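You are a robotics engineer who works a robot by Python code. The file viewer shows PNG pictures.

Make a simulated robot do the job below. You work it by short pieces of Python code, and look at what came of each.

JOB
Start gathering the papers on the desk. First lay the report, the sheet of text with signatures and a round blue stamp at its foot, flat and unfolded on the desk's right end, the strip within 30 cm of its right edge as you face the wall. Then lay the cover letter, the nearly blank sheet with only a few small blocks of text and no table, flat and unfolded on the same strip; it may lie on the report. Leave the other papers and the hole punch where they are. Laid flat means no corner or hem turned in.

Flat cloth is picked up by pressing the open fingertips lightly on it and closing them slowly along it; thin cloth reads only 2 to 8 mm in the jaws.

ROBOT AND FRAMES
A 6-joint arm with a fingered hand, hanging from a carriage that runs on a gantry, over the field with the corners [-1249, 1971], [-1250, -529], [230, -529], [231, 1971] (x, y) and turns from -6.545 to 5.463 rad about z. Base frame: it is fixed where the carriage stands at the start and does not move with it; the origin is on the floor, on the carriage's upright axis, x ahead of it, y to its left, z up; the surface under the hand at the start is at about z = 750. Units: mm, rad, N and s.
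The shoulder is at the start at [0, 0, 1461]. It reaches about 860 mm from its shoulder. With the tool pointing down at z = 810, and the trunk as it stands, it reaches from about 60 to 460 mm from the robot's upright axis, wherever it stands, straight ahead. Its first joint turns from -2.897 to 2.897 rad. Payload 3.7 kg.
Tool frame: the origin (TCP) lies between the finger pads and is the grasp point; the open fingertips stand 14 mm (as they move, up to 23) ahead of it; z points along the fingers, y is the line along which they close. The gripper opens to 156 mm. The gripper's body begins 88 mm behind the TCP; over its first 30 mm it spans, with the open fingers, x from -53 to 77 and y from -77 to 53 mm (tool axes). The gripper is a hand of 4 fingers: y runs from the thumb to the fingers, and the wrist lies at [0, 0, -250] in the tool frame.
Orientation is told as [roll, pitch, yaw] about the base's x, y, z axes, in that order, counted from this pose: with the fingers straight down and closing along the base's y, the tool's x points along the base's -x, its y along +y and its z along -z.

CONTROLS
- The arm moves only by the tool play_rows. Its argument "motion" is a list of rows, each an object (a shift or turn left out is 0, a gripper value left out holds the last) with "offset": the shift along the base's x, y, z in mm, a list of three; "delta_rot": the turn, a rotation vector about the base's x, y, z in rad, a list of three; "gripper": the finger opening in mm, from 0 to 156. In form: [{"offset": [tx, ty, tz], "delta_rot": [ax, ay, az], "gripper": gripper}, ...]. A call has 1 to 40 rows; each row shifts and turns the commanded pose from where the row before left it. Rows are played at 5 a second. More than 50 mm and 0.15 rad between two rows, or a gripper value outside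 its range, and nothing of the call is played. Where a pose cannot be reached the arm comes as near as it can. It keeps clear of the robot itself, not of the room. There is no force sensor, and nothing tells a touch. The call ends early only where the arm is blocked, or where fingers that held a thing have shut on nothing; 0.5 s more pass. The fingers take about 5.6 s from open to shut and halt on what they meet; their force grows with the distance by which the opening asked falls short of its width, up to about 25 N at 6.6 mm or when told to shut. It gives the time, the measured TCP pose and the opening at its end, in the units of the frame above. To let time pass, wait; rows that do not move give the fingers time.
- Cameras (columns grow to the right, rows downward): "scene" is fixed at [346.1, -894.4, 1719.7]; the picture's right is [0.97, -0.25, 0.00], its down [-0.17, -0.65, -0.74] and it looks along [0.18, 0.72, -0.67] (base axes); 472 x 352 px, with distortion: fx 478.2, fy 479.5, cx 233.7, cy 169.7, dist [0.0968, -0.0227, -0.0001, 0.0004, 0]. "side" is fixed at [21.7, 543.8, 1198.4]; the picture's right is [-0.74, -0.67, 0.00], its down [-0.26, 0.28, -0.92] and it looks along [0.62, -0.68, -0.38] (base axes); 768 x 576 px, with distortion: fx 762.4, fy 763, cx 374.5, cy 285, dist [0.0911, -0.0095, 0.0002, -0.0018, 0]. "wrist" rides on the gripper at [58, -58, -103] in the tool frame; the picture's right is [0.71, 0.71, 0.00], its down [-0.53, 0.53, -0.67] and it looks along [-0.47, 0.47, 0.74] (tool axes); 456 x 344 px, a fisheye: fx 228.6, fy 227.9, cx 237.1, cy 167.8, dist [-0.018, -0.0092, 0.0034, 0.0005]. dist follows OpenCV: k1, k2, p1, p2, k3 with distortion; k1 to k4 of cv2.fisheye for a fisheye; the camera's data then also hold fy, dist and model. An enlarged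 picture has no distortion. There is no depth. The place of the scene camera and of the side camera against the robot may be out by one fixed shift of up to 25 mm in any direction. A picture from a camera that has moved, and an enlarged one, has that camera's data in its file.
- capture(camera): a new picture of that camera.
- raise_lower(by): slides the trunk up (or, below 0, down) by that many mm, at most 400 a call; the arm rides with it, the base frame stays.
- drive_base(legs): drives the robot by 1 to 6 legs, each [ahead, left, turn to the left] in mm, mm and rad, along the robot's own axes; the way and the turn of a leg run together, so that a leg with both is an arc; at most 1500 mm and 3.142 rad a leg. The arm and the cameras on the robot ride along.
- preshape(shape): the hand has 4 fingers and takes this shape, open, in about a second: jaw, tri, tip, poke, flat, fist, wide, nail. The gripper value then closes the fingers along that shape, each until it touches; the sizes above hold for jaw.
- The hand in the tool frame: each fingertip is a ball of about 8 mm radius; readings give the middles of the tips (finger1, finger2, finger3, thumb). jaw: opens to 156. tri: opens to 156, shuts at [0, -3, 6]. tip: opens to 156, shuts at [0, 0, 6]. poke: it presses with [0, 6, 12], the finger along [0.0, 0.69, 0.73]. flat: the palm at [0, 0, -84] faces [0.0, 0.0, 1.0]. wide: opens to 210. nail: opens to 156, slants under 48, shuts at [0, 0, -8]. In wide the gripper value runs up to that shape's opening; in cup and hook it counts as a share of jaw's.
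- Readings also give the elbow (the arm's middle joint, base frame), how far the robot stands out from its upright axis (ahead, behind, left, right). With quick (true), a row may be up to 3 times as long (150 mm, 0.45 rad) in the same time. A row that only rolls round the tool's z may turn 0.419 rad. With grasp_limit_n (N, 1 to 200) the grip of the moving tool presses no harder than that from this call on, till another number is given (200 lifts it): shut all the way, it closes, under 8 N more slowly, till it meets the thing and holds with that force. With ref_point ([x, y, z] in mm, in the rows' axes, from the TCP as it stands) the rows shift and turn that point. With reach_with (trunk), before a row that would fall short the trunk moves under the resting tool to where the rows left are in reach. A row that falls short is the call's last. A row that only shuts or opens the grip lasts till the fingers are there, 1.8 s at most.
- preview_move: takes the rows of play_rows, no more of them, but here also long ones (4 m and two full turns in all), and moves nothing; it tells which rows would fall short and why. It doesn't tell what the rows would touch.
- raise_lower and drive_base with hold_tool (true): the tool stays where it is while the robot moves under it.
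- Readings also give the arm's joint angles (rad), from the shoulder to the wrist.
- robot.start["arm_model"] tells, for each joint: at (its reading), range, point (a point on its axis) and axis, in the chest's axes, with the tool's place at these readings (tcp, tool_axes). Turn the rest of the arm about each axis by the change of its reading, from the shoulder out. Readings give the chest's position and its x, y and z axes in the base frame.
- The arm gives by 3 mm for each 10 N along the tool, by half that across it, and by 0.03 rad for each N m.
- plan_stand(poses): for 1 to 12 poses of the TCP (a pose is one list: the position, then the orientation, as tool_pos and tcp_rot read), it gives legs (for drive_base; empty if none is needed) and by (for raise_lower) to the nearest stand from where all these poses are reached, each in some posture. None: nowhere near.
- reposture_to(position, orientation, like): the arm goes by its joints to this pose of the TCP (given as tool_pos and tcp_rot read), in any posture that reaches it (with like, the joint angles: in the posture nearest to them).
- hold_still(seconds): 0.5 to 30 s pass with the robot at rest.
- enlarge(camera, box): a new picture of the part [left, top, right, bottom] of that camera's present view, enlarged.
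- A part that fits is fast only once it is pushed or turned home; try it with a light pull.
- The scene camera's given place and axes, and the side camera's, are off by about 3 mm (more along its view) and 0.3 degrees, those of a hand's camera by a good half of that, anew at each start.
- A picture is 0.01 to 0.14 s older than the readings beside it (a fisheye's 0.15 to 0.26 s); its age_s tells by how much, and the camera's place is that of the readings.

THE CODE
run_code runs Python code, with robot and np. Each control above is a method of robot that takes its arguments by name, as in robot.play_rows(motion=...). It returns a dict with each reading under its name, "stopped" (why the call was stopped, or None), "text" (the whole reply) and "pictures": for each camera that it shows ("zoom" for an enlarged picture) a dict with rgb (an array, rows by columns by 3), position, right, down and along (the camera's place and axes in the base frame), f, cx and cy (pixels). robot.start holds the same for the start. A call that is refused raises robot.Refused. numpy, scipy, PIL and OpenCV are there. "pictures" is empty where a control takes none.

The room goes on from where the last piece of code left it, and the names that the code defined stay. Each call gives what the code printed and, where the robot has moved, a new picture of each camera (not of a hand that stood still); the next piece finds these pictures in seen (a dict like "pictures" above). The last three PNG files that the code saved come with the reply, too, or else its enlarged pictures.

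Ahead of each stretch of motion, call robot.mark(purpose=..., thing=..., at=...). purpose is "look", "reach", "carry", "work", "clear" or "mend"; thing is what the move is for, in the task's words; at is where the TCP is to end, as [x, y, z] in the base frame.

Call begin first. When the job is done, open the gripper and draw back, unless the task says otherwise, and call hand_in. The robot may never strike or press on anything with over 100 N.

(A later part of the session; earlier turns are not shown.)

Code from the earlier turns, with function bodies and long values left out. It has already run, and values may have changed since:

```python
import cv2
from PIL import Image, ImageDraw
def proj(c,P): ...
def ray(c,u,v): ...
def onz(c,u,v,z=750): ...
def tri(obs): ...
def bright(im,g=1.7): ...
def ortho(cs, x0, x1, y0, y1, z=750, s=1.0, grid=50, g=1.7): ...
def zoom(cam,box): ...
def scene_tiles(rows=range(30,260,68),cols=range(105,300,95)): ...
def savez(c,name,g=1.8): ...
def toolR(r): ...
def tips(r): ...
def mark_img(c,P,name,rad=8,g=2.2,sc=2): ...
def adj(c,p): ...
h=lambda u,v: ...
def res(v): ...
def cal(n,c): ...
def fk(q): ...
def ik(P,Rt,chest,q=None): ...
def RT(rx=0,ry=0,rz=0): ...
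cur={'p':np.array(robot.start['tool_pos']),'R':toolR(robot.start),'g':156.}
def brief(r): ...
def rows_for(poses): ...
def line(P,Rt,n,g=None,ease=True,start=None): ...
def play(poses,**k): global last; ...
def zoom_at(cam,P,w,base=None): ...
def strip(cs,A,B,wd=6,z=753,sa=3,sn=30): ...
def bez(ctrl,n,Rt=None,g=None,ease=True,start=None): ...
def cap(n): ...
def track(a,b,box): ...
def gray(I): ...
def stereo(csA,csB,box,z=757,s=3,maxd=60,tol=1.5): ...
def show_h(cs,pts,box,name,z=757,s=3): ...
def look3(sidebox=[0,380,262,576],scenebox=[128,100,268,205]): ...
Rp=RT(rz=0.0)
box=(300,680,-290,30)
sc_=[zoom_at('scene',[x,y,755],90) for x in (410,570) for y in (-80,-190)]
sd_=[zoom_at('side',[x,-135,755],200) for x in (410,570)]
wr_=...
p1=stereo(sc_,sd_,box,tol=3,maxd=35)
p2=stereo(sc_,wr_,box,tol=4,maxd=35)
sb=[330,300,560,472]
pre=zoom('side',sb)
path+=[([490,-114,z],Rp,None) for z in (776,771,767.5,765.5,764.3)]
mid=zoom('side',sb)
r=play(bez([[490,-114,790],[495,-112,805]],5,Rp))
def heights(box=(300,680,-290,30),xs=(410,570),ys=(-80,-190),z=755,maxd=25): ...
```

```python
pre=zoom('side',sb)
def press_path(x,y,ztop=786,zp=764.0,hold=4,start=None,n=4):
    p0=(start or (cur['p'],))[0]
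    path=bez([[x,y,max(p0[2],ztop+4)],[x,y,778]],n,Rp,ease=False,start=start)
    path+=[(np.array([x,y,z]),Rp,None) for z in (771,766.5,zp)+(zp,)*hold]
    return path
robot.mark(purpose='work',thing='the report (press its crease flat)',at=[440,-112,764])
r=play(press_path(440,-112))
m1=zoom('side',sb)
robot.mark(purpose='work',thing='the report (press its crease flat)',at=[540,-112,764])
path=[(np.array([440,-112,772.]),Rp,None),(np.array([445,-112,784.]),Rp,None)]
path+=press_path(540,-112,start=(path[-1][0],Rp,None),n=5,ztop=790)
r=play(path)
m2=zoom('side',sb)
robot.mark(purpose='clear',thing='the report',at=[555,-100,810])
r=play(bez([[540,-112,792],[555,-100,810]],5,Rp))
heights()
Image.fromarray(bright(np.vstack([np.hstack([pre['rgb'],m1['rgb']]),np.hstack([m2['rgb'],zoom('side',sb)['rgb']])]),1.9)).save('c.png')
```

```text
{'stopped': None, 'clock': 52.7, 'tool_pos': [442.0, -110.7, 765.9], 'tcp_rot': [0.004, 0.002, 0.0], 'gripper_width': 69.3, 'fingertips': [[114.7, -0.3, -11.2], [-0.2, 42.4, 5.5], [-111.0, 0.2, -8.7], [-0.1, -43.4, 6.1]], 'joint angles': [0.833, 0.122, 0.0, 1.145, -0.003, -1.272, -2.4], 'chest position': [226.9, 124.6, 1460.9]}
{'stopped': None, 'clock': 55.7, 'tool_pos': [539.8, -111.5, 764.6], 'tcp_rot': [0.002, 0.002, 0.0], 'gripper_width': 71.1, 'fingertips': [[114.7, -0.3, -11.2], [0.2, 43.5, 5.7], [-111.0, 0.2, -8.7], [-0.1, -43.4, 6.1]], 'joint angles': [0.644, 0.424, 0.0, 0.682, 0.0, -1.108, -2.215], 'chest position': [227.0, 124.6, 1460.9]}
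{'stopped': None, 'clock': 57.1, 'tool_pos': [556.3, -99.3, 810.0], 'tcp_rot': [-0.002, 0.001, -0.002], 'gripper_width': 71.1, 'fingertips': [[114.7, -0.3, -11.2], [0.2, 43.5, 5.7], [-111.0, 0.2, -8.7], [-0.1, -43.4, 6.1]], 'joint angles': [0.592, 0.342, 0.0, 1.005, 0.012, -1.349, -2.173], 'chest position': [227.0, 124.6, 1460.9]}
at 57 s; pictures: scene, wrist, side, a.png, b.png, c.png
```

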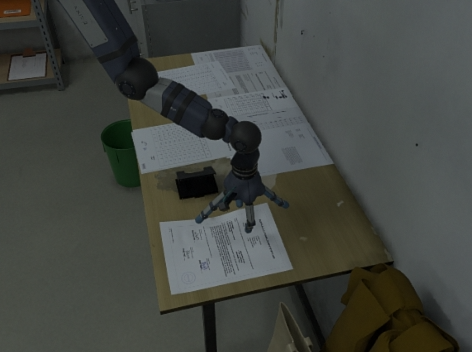

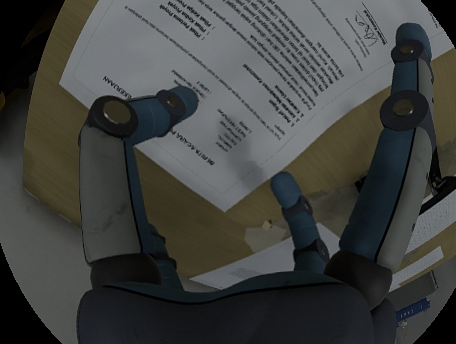

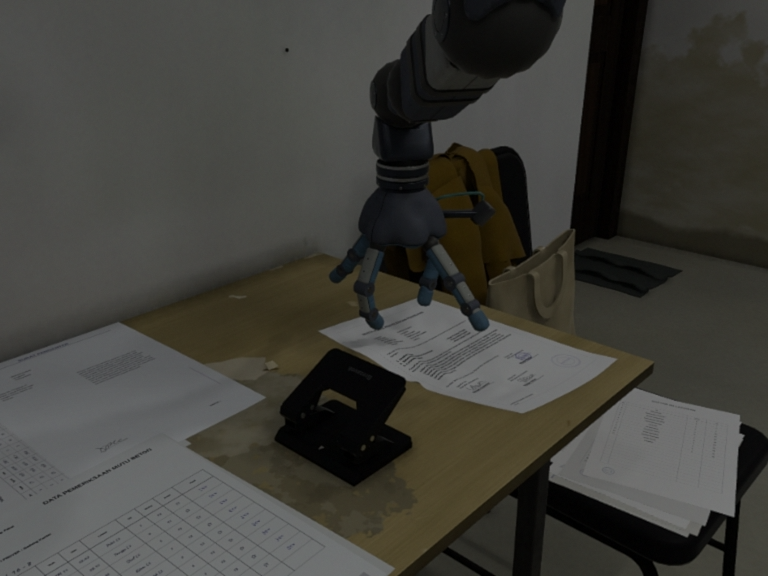

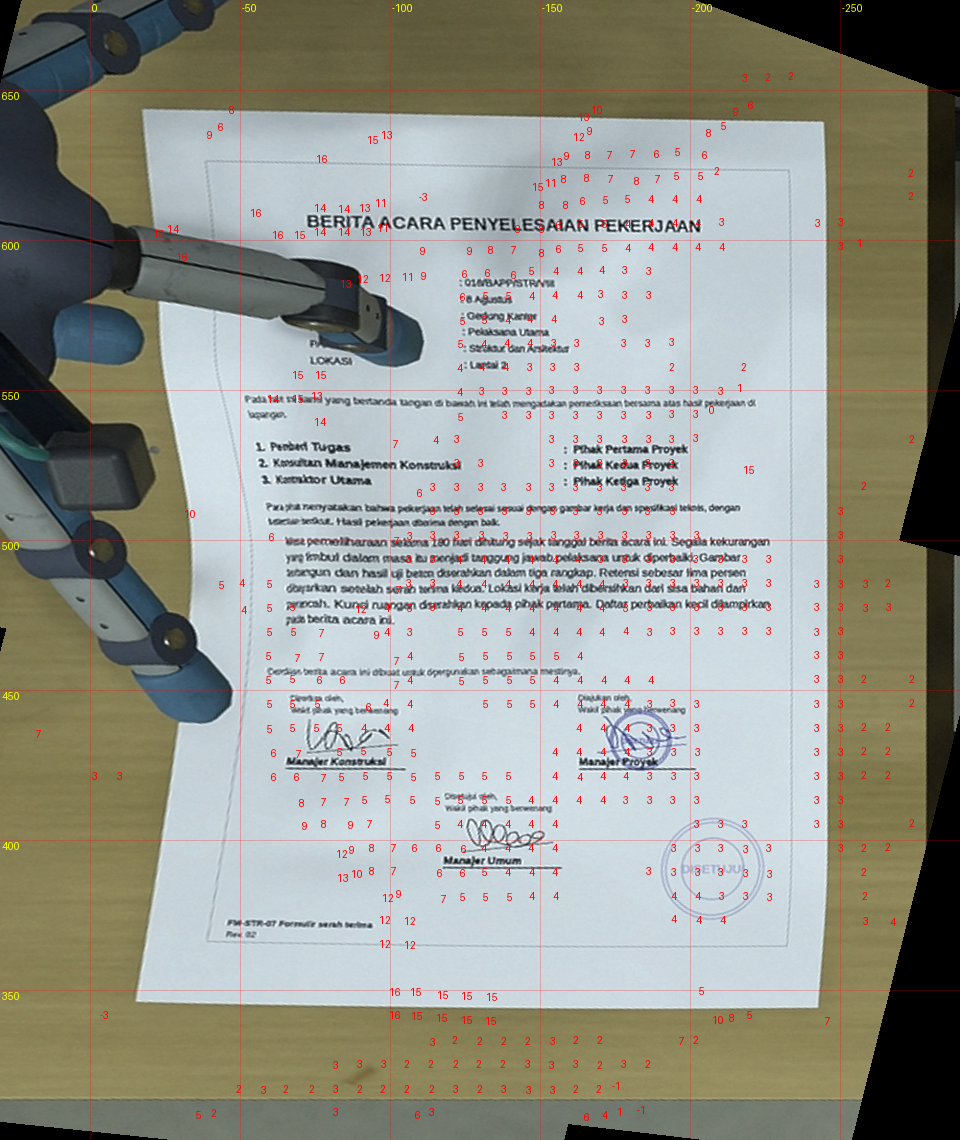

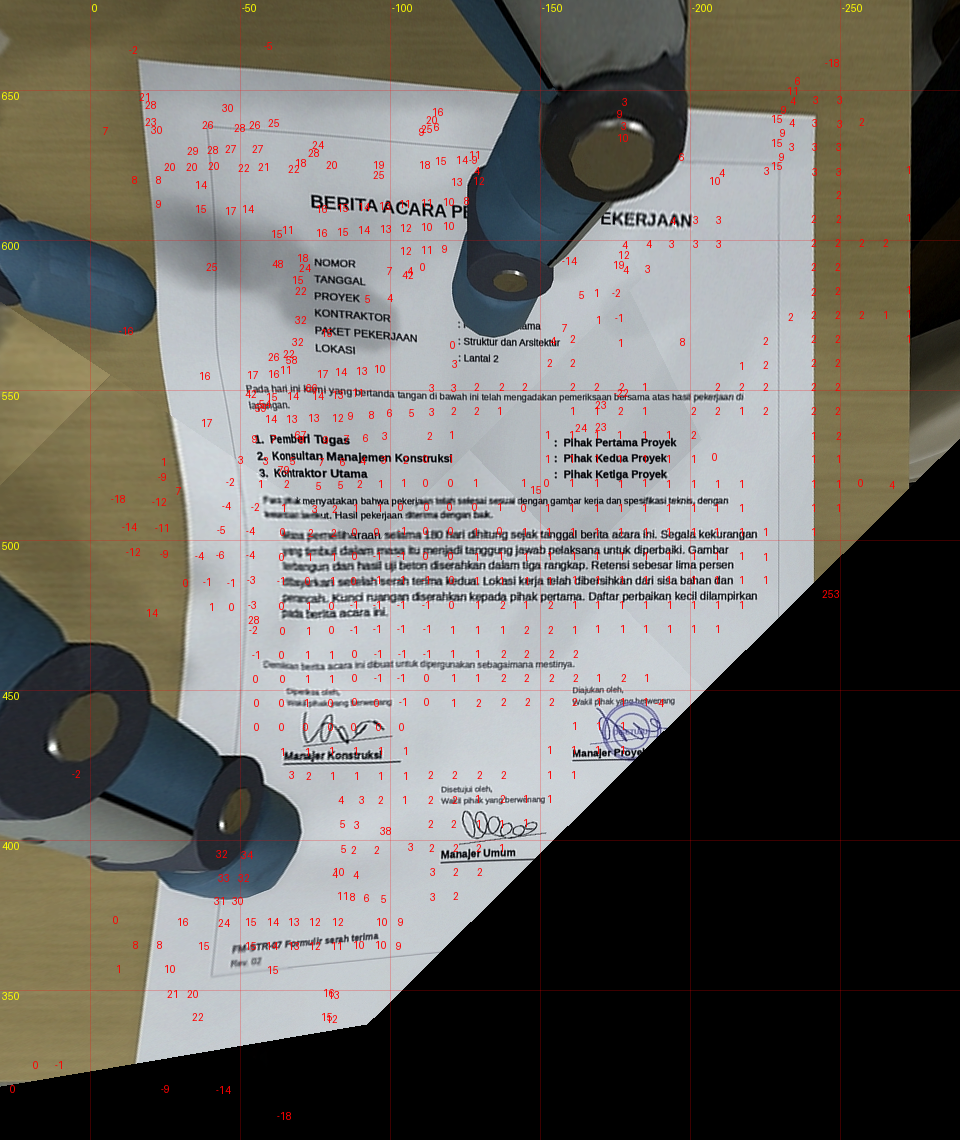

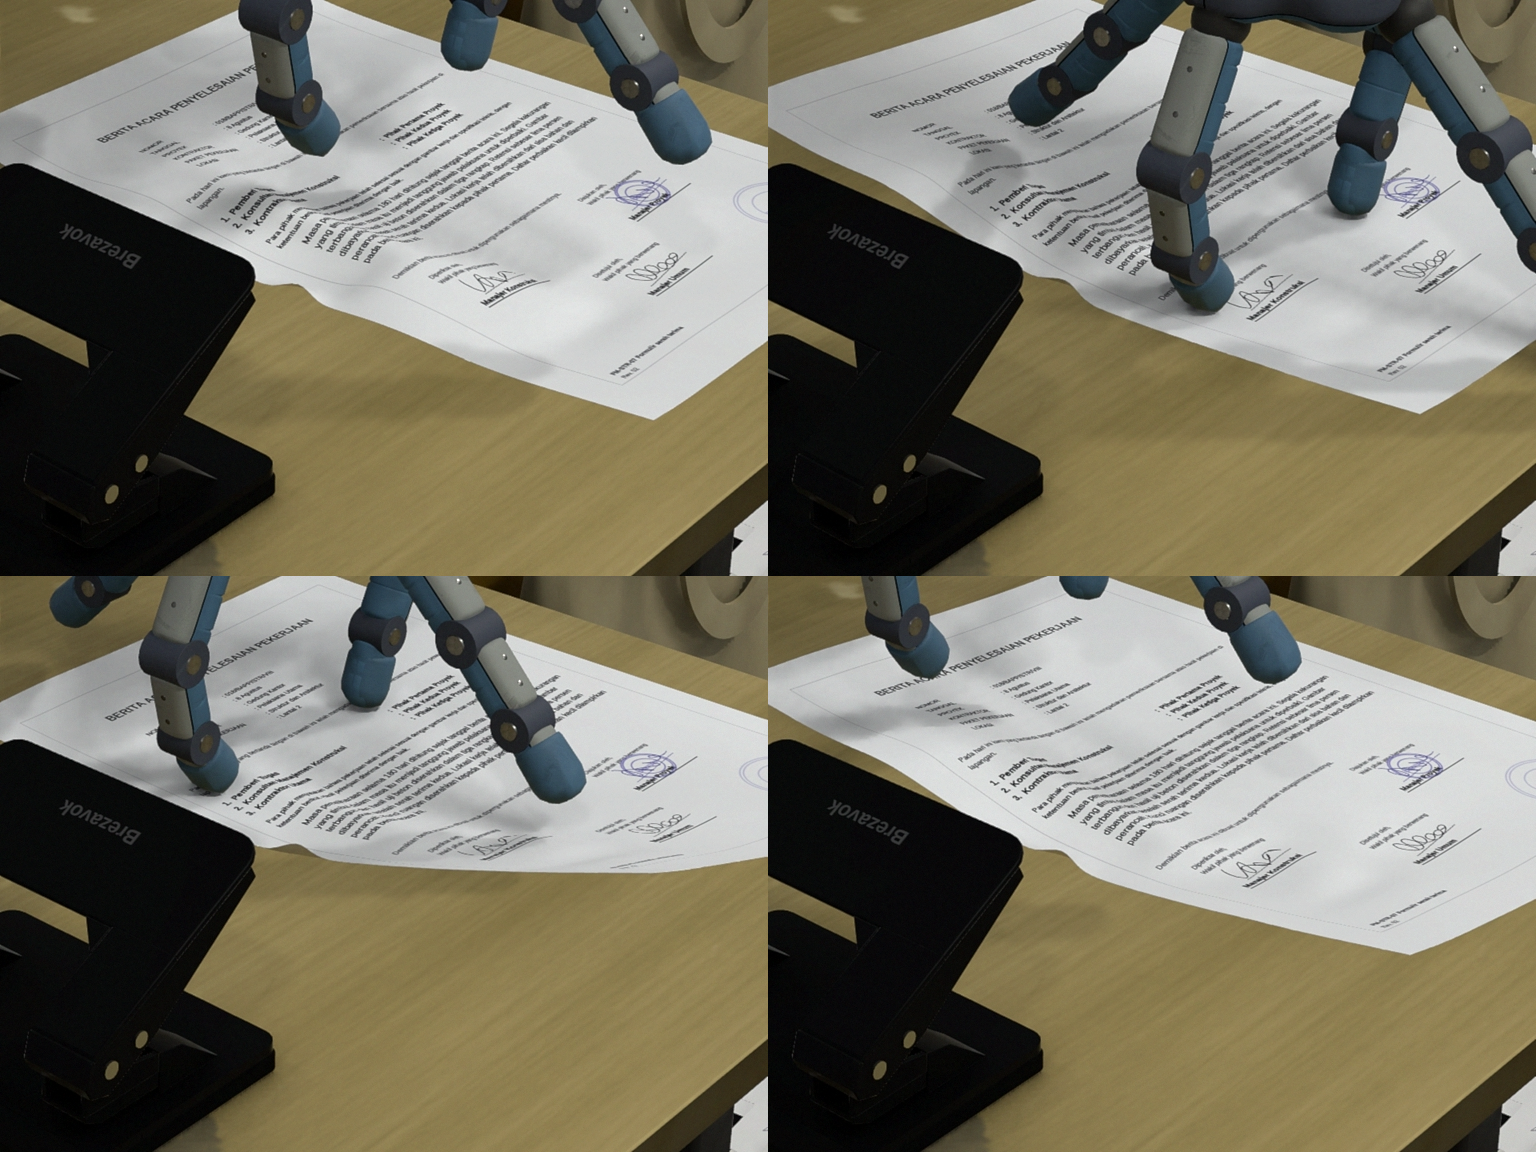

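```python
import matplotlib
```

```text
Traceback (most recent call last):
  File "code30", line 2, in <module>
    import matplotlib
ModuleNotFoundError: No module named 'matplotlib'
at 57 s; pictures: none, as the robot has not moved
```

```python
def edge_curve(cs,box,side,z=752.5,s=4):
    I=np.array(ortho(cs,*box,z=z,s=s,grid=0,g=1)).astype(float); I=cv2.GaussianBlur(I,(0,0),1.2)
    m=(I[...,2]>0.86*I[...,0])&(I[...,2]<1.25*I[...,0])&(I.mean(2)>68)
    m=cv2.morphologyEx(m.astype(np.uint8),cv2.MORPH_OPEN,np.ones((9,9),np.uint8))
    n,lab,st,_=cv2.connectedComponentsWithStats(m); m=lab==(1+np.argmax(st[1:,4]))
    out=[]
    for i in range(m.shape[0]):
        js=np.nonzero(m[i])[0]
        if len(js): out.append([box[1]-i/s,box[3]-(js[0] if side=='L' else js[-1])/s,z])
    return np.array(out)
def profile(box,side,xs,y,step=15):
    A=[zoom_at('scene',[x,y,760],100) for x in xs]; B=[zoom_at('side',[x,y,760],200) for x in xs]
    ea=edge_curve(A,box,side); eb=edge_curve(B,box,side); oa=A[0]['position']; ob=B[0]['position']; out=[]
    idx=list(range(6,len(ea)-6,step*4))+[len(ea)-7]
    for p in ea[idx]:
        hs=np.arange(-4,60,.25); Q=oa+(p-oa)*((p[2]+hs-oa[2])/(p[2]-oa[2]))[:,None]
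        Qb=ob+(Q-ob)*((p[2]-ob[2])/(Q[:,2]-ob[2]))[:,None]
        d=np.linalg.norm(Qb[:,None,:2]-eb[None,:,:2],axis=2).min(1); k=d.argmin(); out.append([Q[k,0],Q[k,1],hs[k],d[k]])
    out=np.array(out); print(side); print(np.round(out.T,0).astype(int)); return out
pl=profile((300,680,-130,5),'L',(380,490,600),-45); pr=profile((300,680,-270,-180),'R',(380,490,600),-230)
```

```text
L
[[636 622 608 597 584 564 550 536 521 507 492 477 462 448 432 417 402 387 372 357 345]
 [-35 -35 -35 -53 -88 -35 -36 -36 -36 -37 -37 -38 -39 -46 -35 -36 -36 -36 -36 -36 -51]
 [ 22  20  19   4  -4  16  14  12   9   8   6   8   4   1  10  13  15  18  20  24  22]
 [  0   0   0   0  24   0   0   0   0   0   0   0   0   0   0   0   0   0   0   0   0]]
R
[[ 641  625  610  595  580  566  551  535  520  505  490  475  460  445  430  415  400  385  370  355  345]
 [-240 -244 -244 -244 -244 -241 -241 -243 -244 -244 -244 -244 -244 -244 -244 -244 -244 -244 -244 -244 -244]
 [  -4    0    0    0    0   -4   -4   -1    0    0    0    0    0    0    0    0    0    0    2    4    4]
 [   5    3    0    0    0    0    6    8    0    0    0    0    0    0    0    0    0    0    0    0    0]]
at 57 s; pictures: 198_zoom.png, 199_zoom.png, 200_zoom.png
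```

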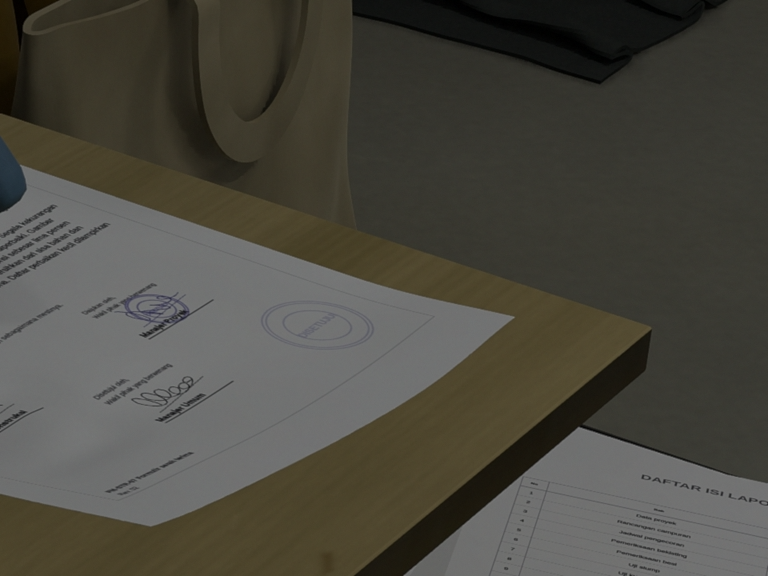

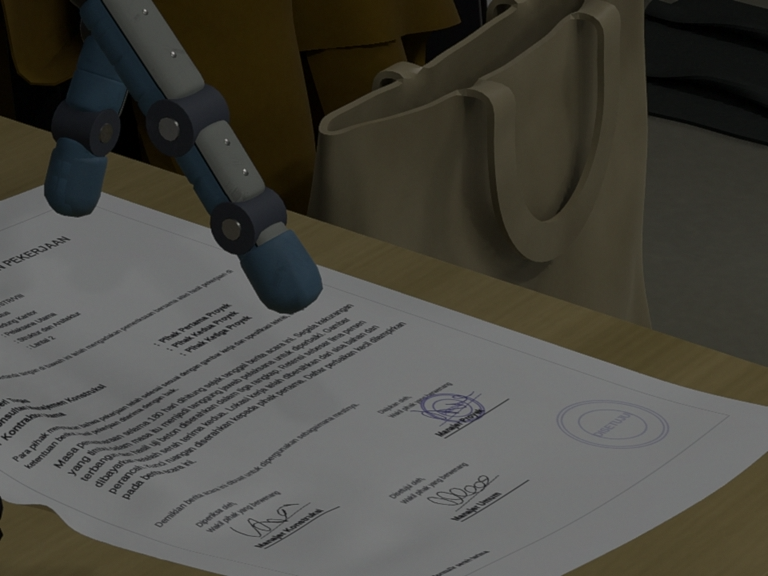

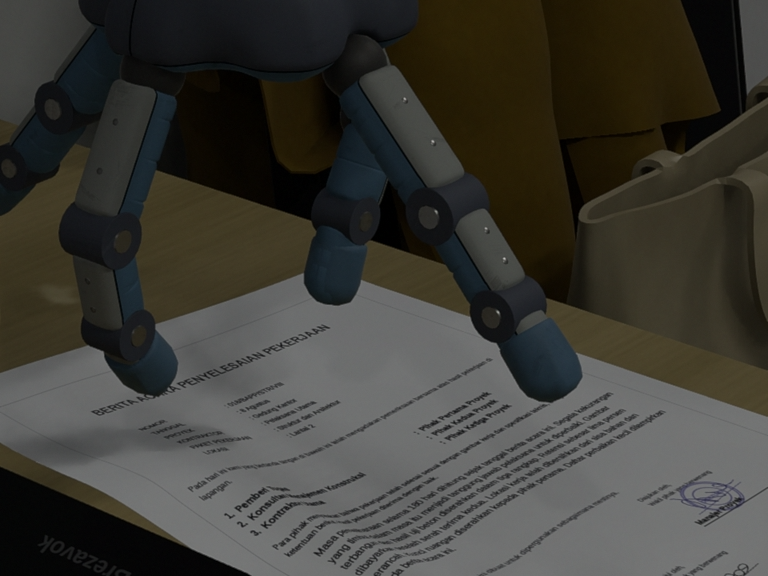

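```python
pre=zoom('side',sb)
robot.mark(purpose='work',thing='the report (press its raised edge flat)',at=[490,-56,764])
r=robot.preshape(shape='jaw'); brief(r); cur['g']=156
path=bez([[490,-56,812],[490,-56,788]],5,Rp,ease=False)
r=play(path)
look3(sidebox=[260,230,590,478],scenebox=[145,155,305,275])
```

```text
{'stopped': None, 'clock': 58.0, 'tool_pos': [555.9, -99.7, 809.8], 'tcp_rot': [-0.002, 0.001, -0.002], 'gripper_width': 148.4, 'fingertips': [[87.1, 0.4, 6.0], [0.8, 85.1, 5.5], [-86.5, -0.1, 5.2], [0.1, -84.4, 7.4]], 'joint angles': [0.593, 0.342, 0.0, 1.004, 0.009, -1.347, -2.171], 'chest position': [226.9, 124.6, 1460.9]}
{'stopped': None, 'clock': 59.5, 'tool_pos': [488.4, -54.7, 786.8], 'tcp_rot': [0.0, 0.001, -0.002], 'gripper_width': 155.0, 'fingertips': [[85.6, 0.2, 6.5], [-0.1, 86.3, 6.1], [-85.9, 0.3, 5.9], [-0.4, -85.9, 6.2]], 'joint angles': [0.593, 0.091, 0.0, 1.272, 0.009, -1.365, -2.173], 'chest position': [226.9, 124.6, 1460.9]}
every row is in reach
fingertips at the last pose, as now bent (base frame): [[404.0, -55.0, 782.0], [490.0, 31.0, 782.0], [576.0, -55.0, 782.0], [490.0, -141.0, 782.0]]
at 59 s; pictures: scene, wrist, side, a.png, c.png
```

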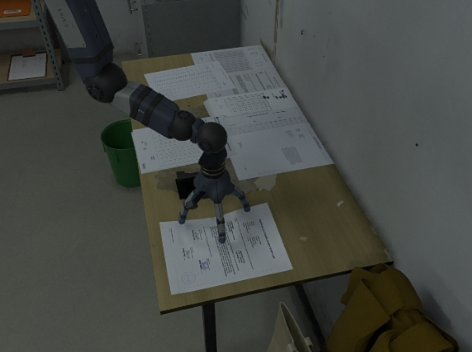

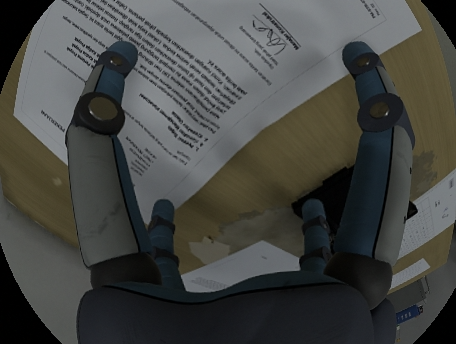

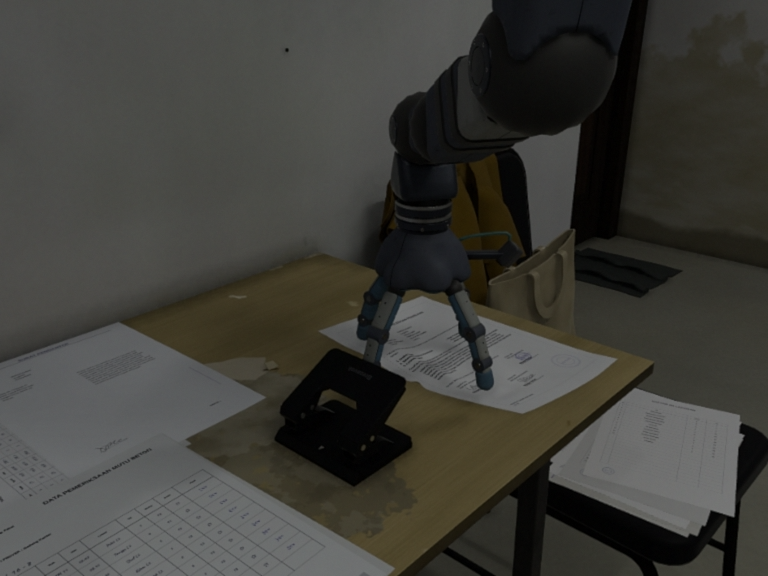

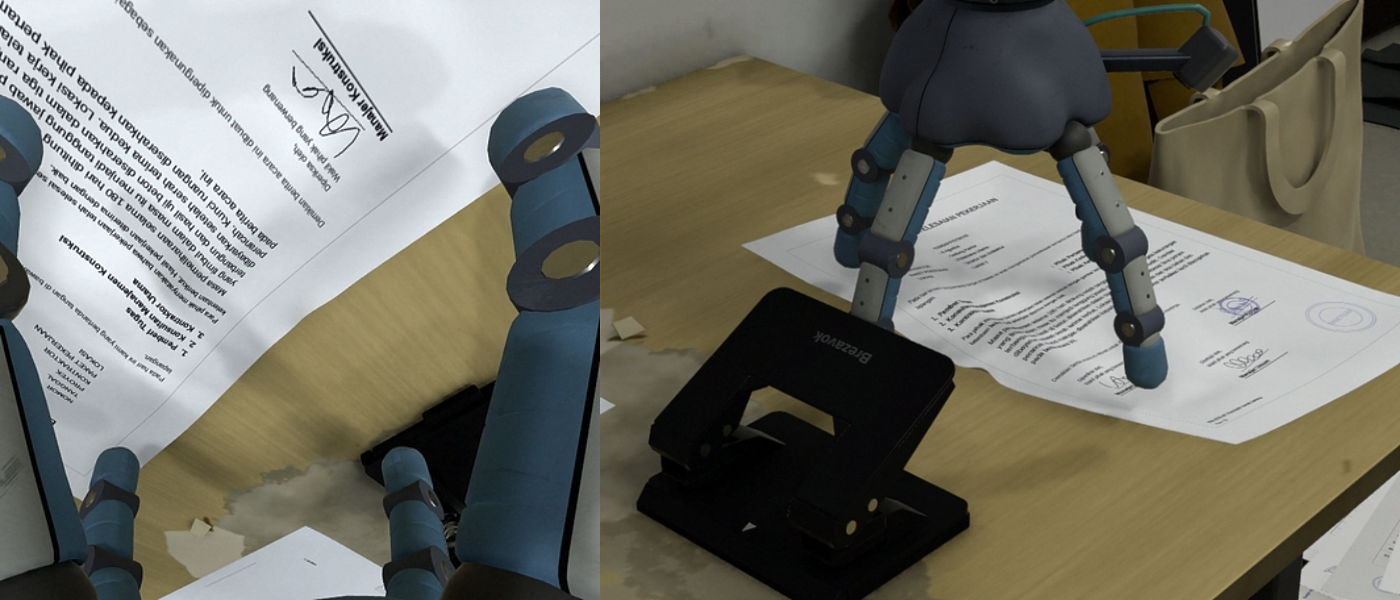

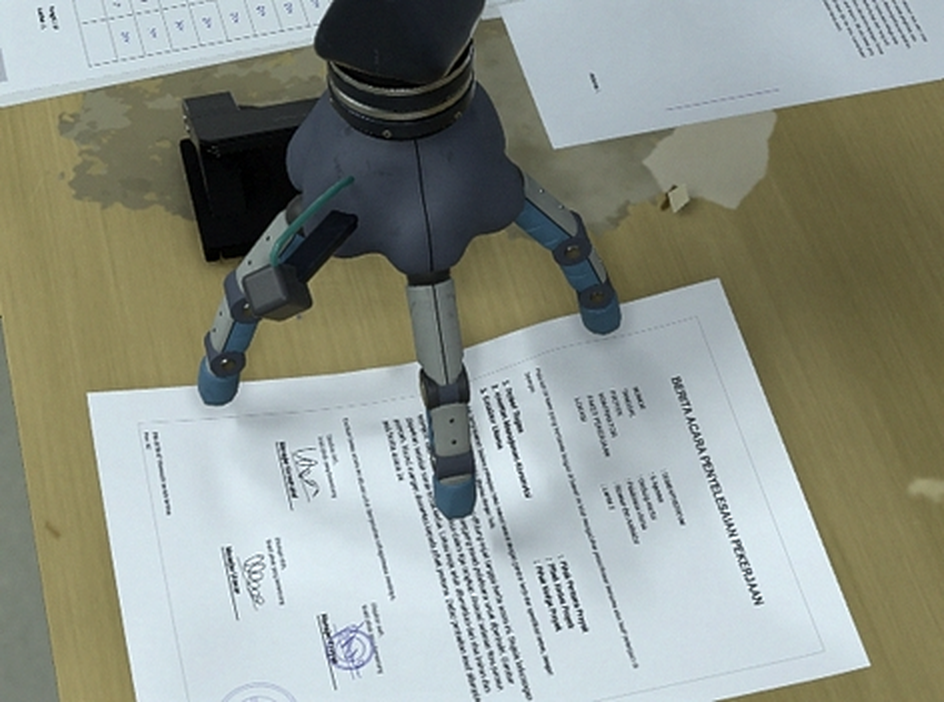

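```python
r=play([(np.array([490,-56,z]),Rp,None) for z in (781,774,769,766,764.3,764.3,764.3,764.3,764.3,764.3)])
look3(sidebox=[300,250,630,498],scenebox=[145,175,305,295])
pl=profile((300,680,-130,5),'L',(380,490,600),-45)
savez(zoom('side',sb),'b.png',1.9)
```

```text
{'stopped': None, 'clock': 61.5, 'tool_pos': [491.2, -56.0, 764.7], 'tcp_rot': [-0.002, 0.001, -0.002], 'gripper_width': 155.0, 'fingertips': [[85.6, 0.2, 6.5], [-0.1, 86.3, 6.1], [-85.9, 0.3, 5.9], [-0.4, -85.9, 6.2]], 'joint angles': [0.593, 0.124, 0.0, 1.14, 0.007, -1.265, -2.169], 'chest position': [226.9, 124.6, 1460.9]}
every row is in reach
fingertips at the last pose, as now bent (base frame): [[404.0, -55.0, 758.0], [490.0, 31.0, 758.0], [576.0, -55.0, 758.0], [490.0, -141.0, 758.0]]
L
[[492 477 462 447 432 418 403 388 373 358 347]
 [-38 -38 -36 -36 -35 -37 -54 -35 -34 -34 -34]
 [  5   8   7   8   5   1  -4   2   6   9  11]
 [  0   0   0   0   0   0  12   0   0   0   0]]
at 62 s; pictures: scene, wrist, side, a.png, c.png, b.png
```

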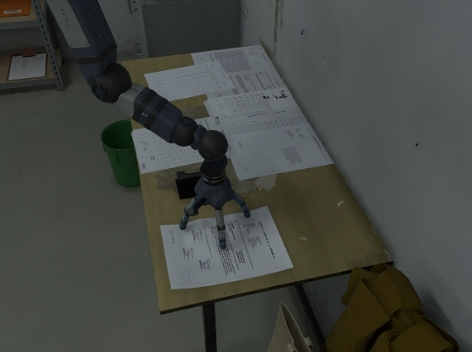

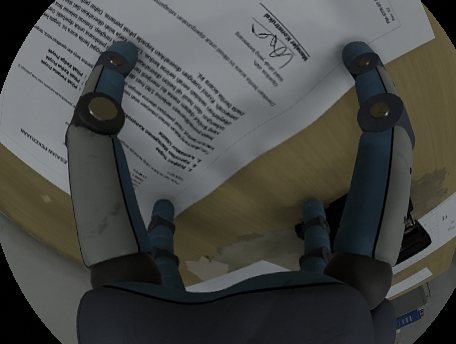

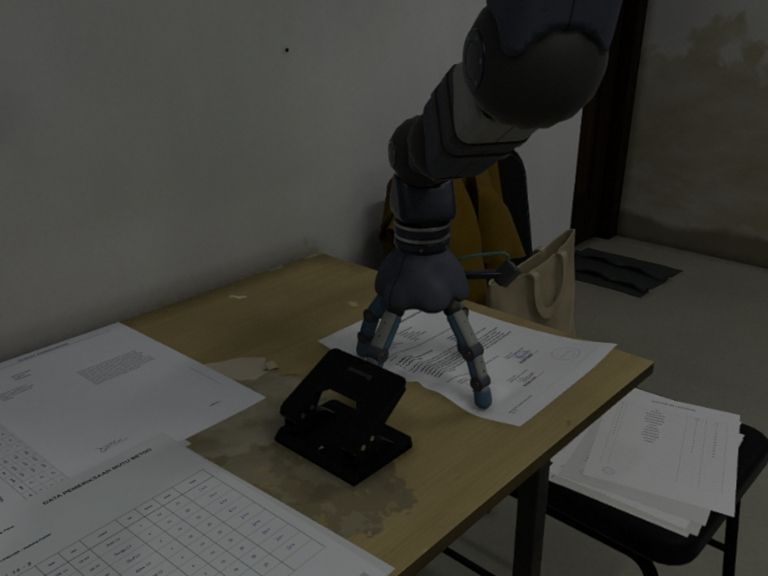

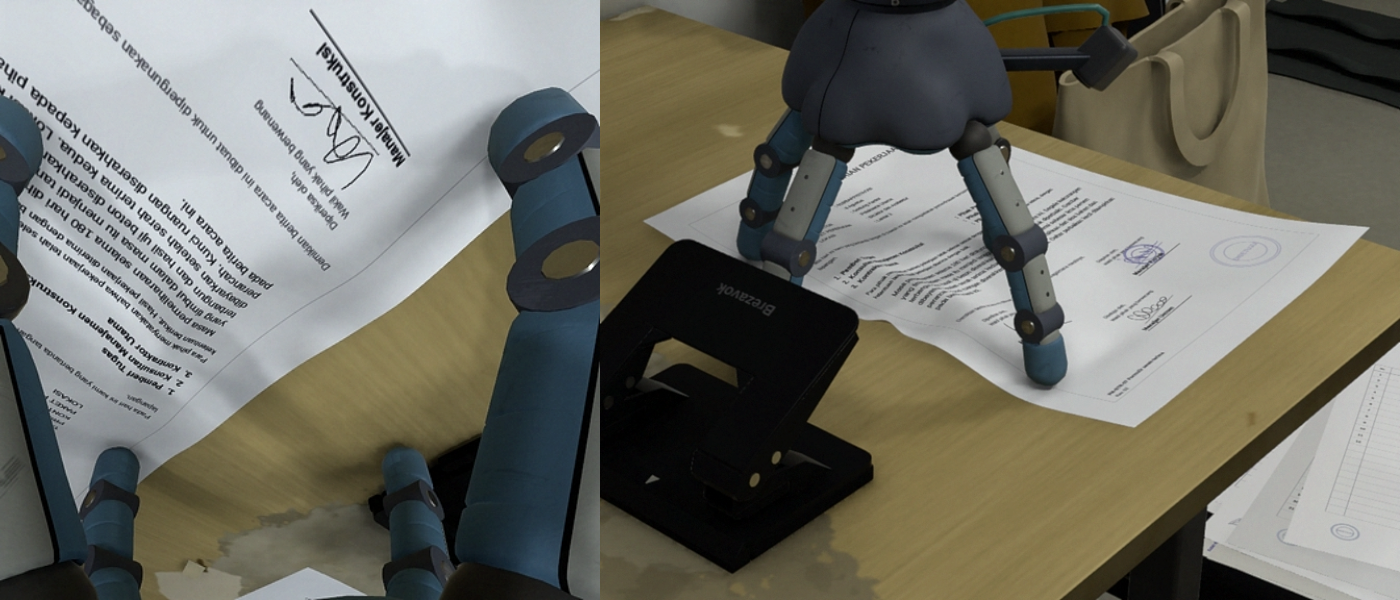

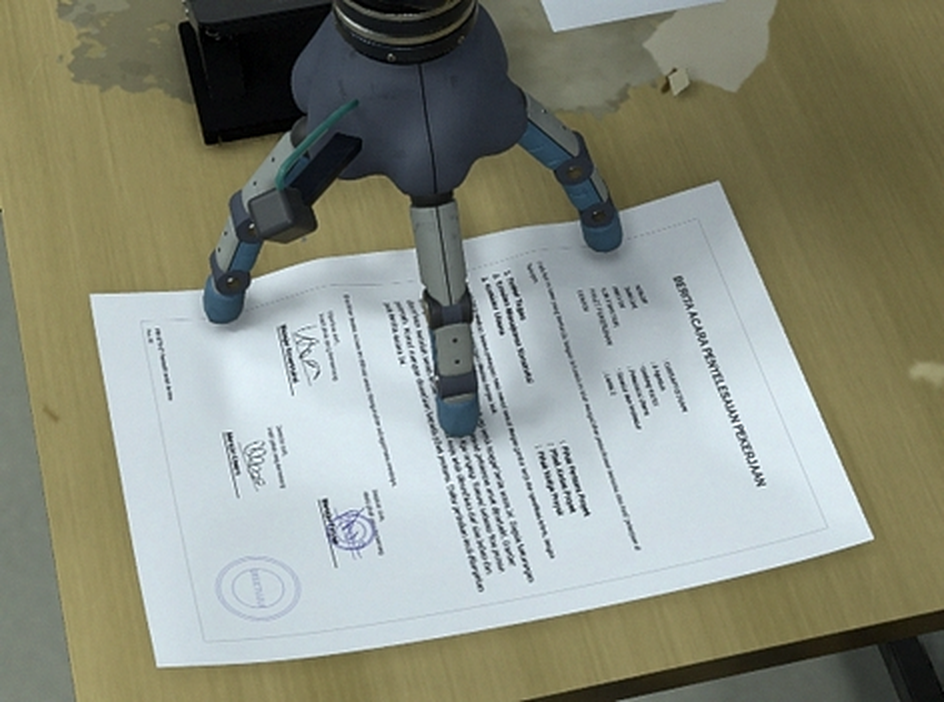

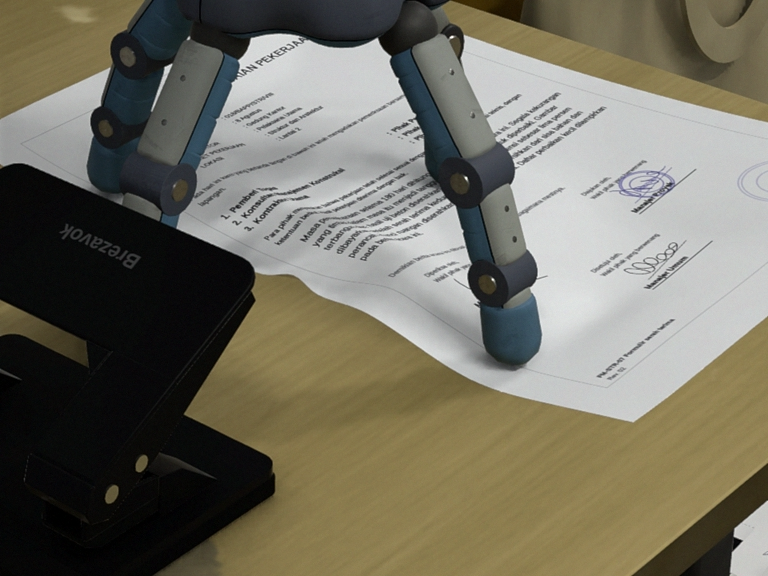

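```python
robot.mark(purpose='clear',thing='the report',at=[495,-66,812])
r=play(bez([[490,-56,795],[495,-66,812]],5,Rp))
def corners(guess,name='d.png'):
    # guess: list of approximate 3-D corner places; returns triangulated corners
    ims=[];res_=[]
    cen=np.mean(guess,0)
    for G in guess:
        obs=[];row=[]
        for cam,w in (('scene',40),('side',80)):
            c=zoom_at(cam,G,w); I=cv2.GaussianBlur(c['rgb'].astype(float),(0,0),1.5)
            m=(I[...,2]>0.86*I[...,0])&(I[...,2]<1.3*I[...,0])&(I.mean(2)>66)
            m=cv2.morphologyEx(m.astype(np.uint8),cv2.MORPH_OPEN,np.ones((3,3),np.uint8))
            n,lab,st,_=cv2.connectedComponentsWithStats(m); m=lab==(1+np.argmax(st[1:,4]))
            vs,us=np.nonzero(m); d=np.outer((us-c['cx'])/c['f'],c['right'])+np.outer((vs-c['cy'])/c['f'],c['down'])+c['along']
            Q=c['position']+d*((G[2]-c['position'][2])/d[:,2])[:,None]
            k=np.argmax(Q[:,:2]@np.sign(np.array(G[:2])-cen[:2])); obs.append((c,us[k],vs[k]))
            im=bright(c['rgb'],1.8).copy(); cv2.circle(im,(int(us[k]),int(vs[k])),8,(255,0,0),2); row.append(cv2.resize(im,(320,240)))
        p,e=tri(obs); res_.append(p); print(np.round(p-[0,0,752.5],1),e); ims.append(np.vstack(row))
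    Image.fromarray(np.hstack(ims)).save(name); return np.array(res_)
RC=[[345,-35,765],[345,-244,758],[640,-244,758],[640,-35,765]]
heights(); c_=corners(RC)
```

```text
{'stopped': None, 'clock': 62.9, 'tool_pos': [495.9, -64.9, 812.6], 'tcp_rot': [-0.002, 0.001, -0.002], 'gripper_width': 155.0, 'fingertips': [[85.6, 0.2, 6.5], [-0.1, 86.3, 6.1], [-85.9, 0.3, 5.9], [-0.4, -85.9, 6.2]], 'joint angles': [0.609, 0.101, 0.0, 1.36, 0.016, -1.461, -2.196], 'chest position': [227.0, 124.6, 1460.9]}
[345.7 -36.   13.8] [0.1, 0.1]
[ 345.5 -244.6    6.4] [0.2, 0.2]
[ 641.  -244.2    4.7] [0.5, 0.5]
[638.5 -35.5  15.4] [0.2, 0.2]
at 63 s; pictures: scene, wrist, side, a.png, b.png, d.png
```

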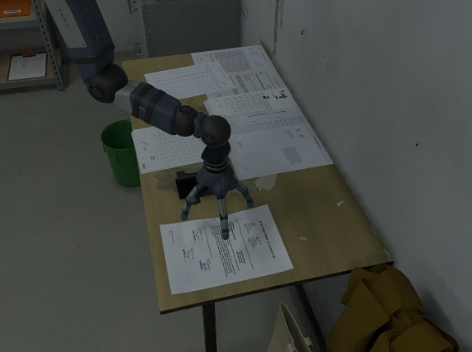

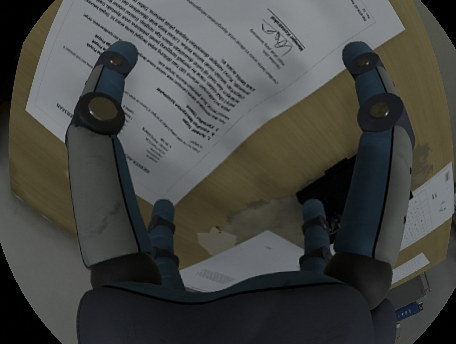

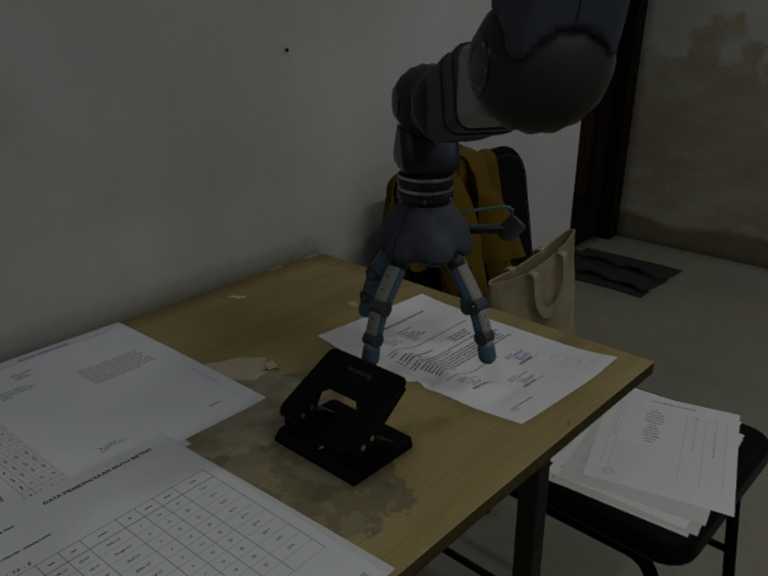

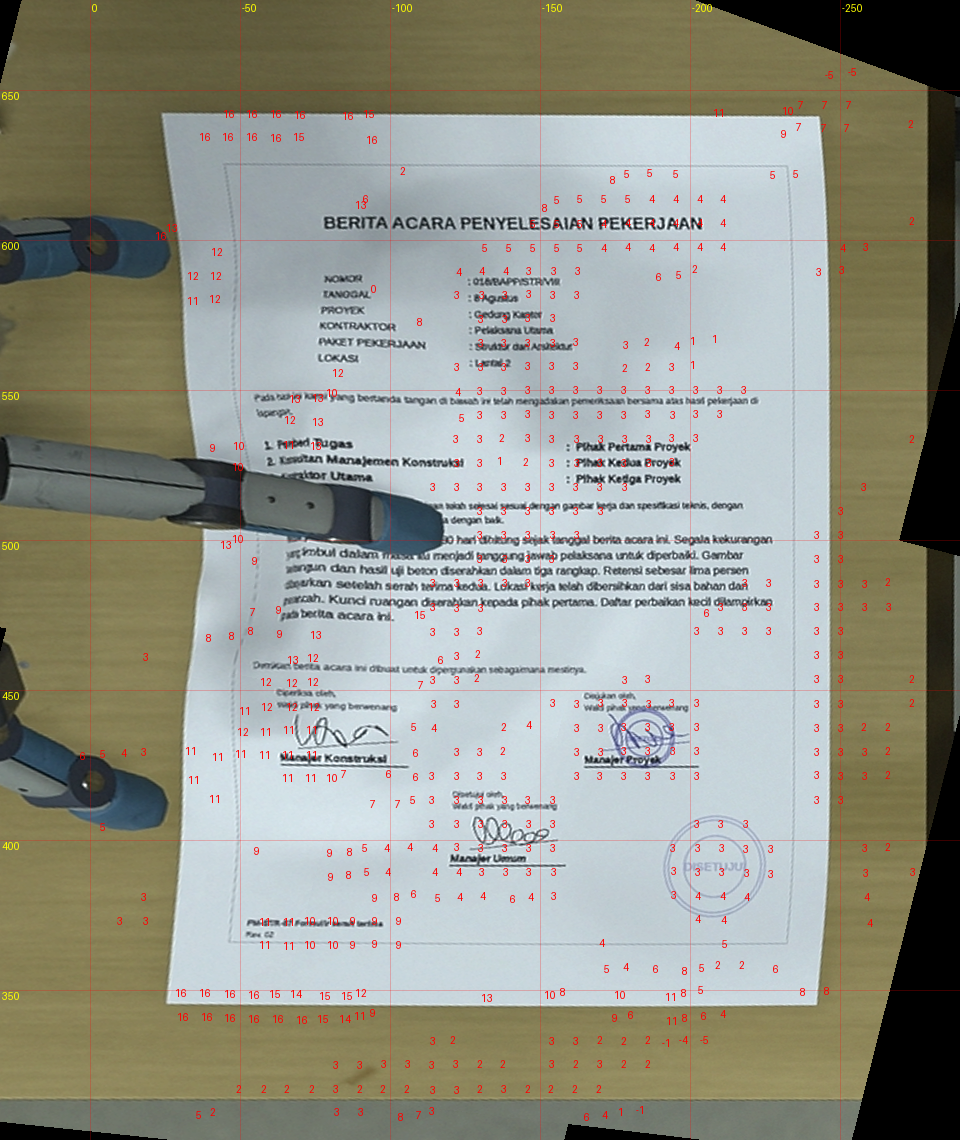

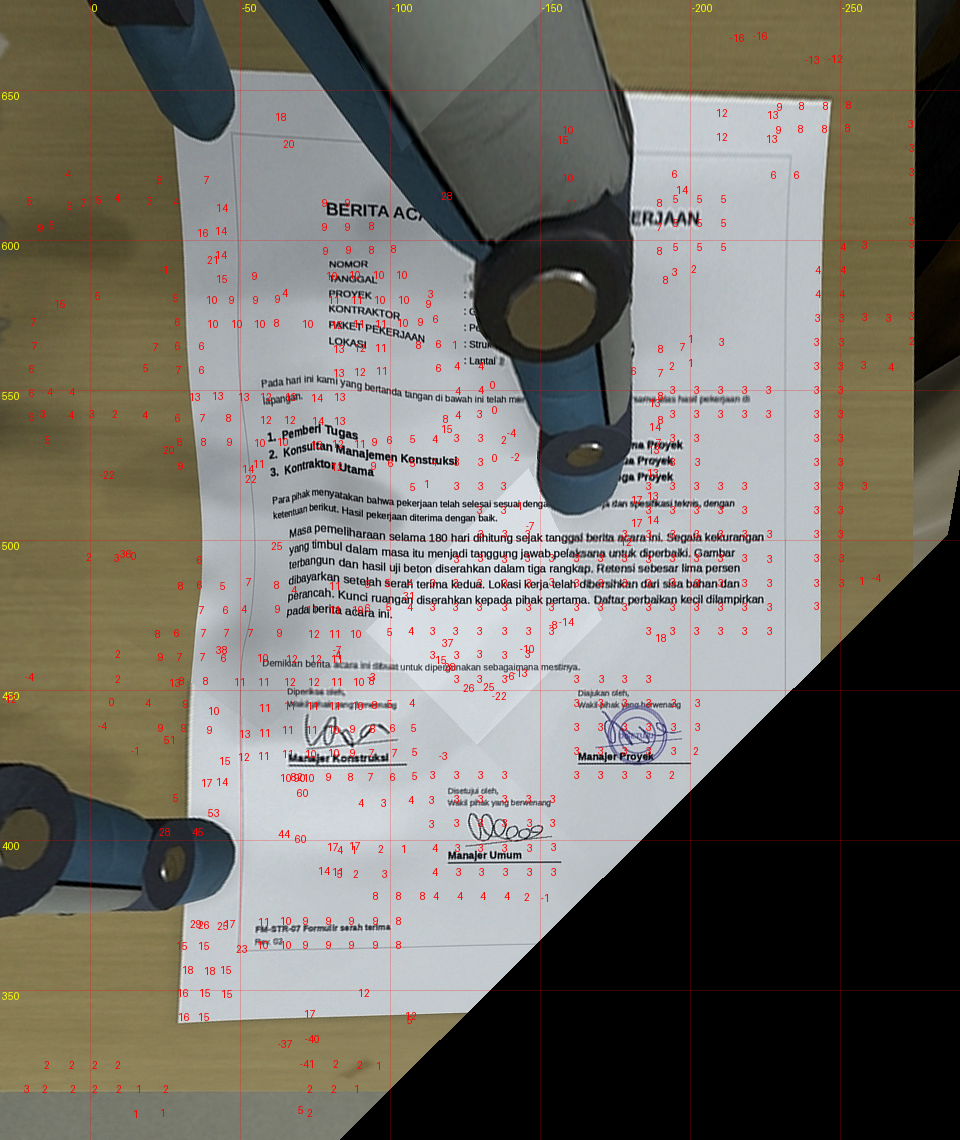

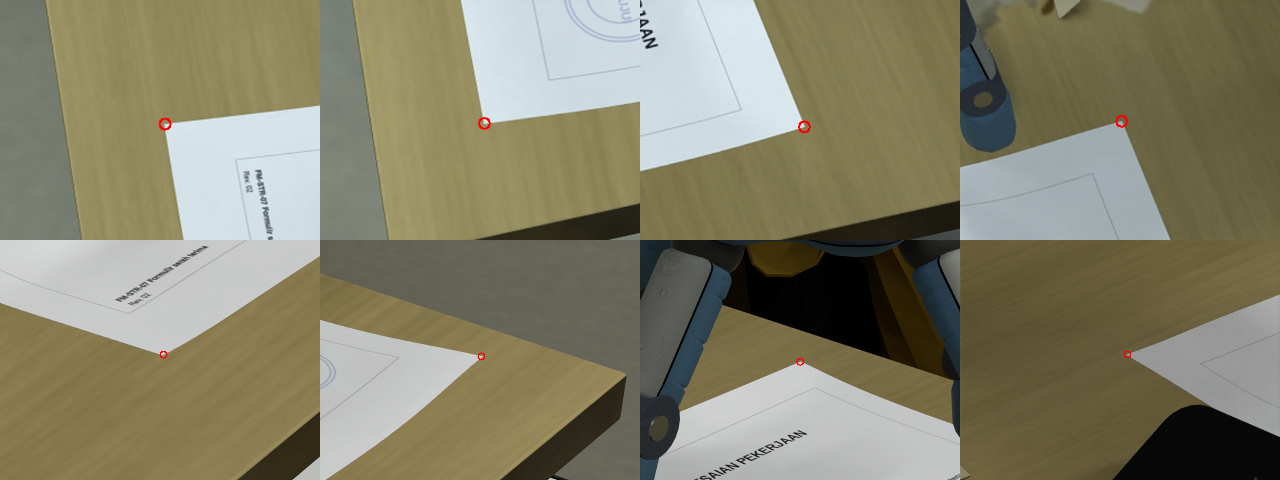

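```python
sc_=[zoom_at('scene',[x,y,752],110) for x in (640,820) for y in (40,260)]
sd_=[zoom_at('side',[x,y,752],260) for x,y in ((800,150),(640,250),(640,80))]
Image.fromarray(np.hstack([np.array(ortho(sc_,540,920,-20,420,z=753,s=1.7)),np.array(ortho(sd_,540,920,-20,420,z=753,s=1.7))])).save('a.png')
f1=zoom_at('scene',[642,38,755],24); f2=zoom_at('side',[642,38,755],40); f3=zoom_at('wrist',[642,38,755],36)
Image.fromarray(bright(np.hstack([cv2.resize(f1['rgb'],(640,480)),cv2.resize(f2['rgb'],(640,480)),cv2.resize(f3['rgb'],(480,480))]),2)).save('b.png')
print(f1['rgb'].shape,f2['rgb'].shape,f3['rgb'].shape)
ch=np.array([227,124.6,1460.9]); Rs=RT(rz=-np.pi/2)
for xy in ((735,160),(730,-165),(720,-165)):
    ok=[z for z in range(800,1300,5) if ik(np.array([*xy,z]),Rs,ch)[1]<.5]; print(xy,min(ok),max(ok))
```

```text
(351, 472, 3) (576, 768, 3) (456, 456, 3)
(735, 160) 880 1060
(730, -165) 1025 1185
(720, -165) 1000 1160
at 63 s; pictures: a.png, b.png
```

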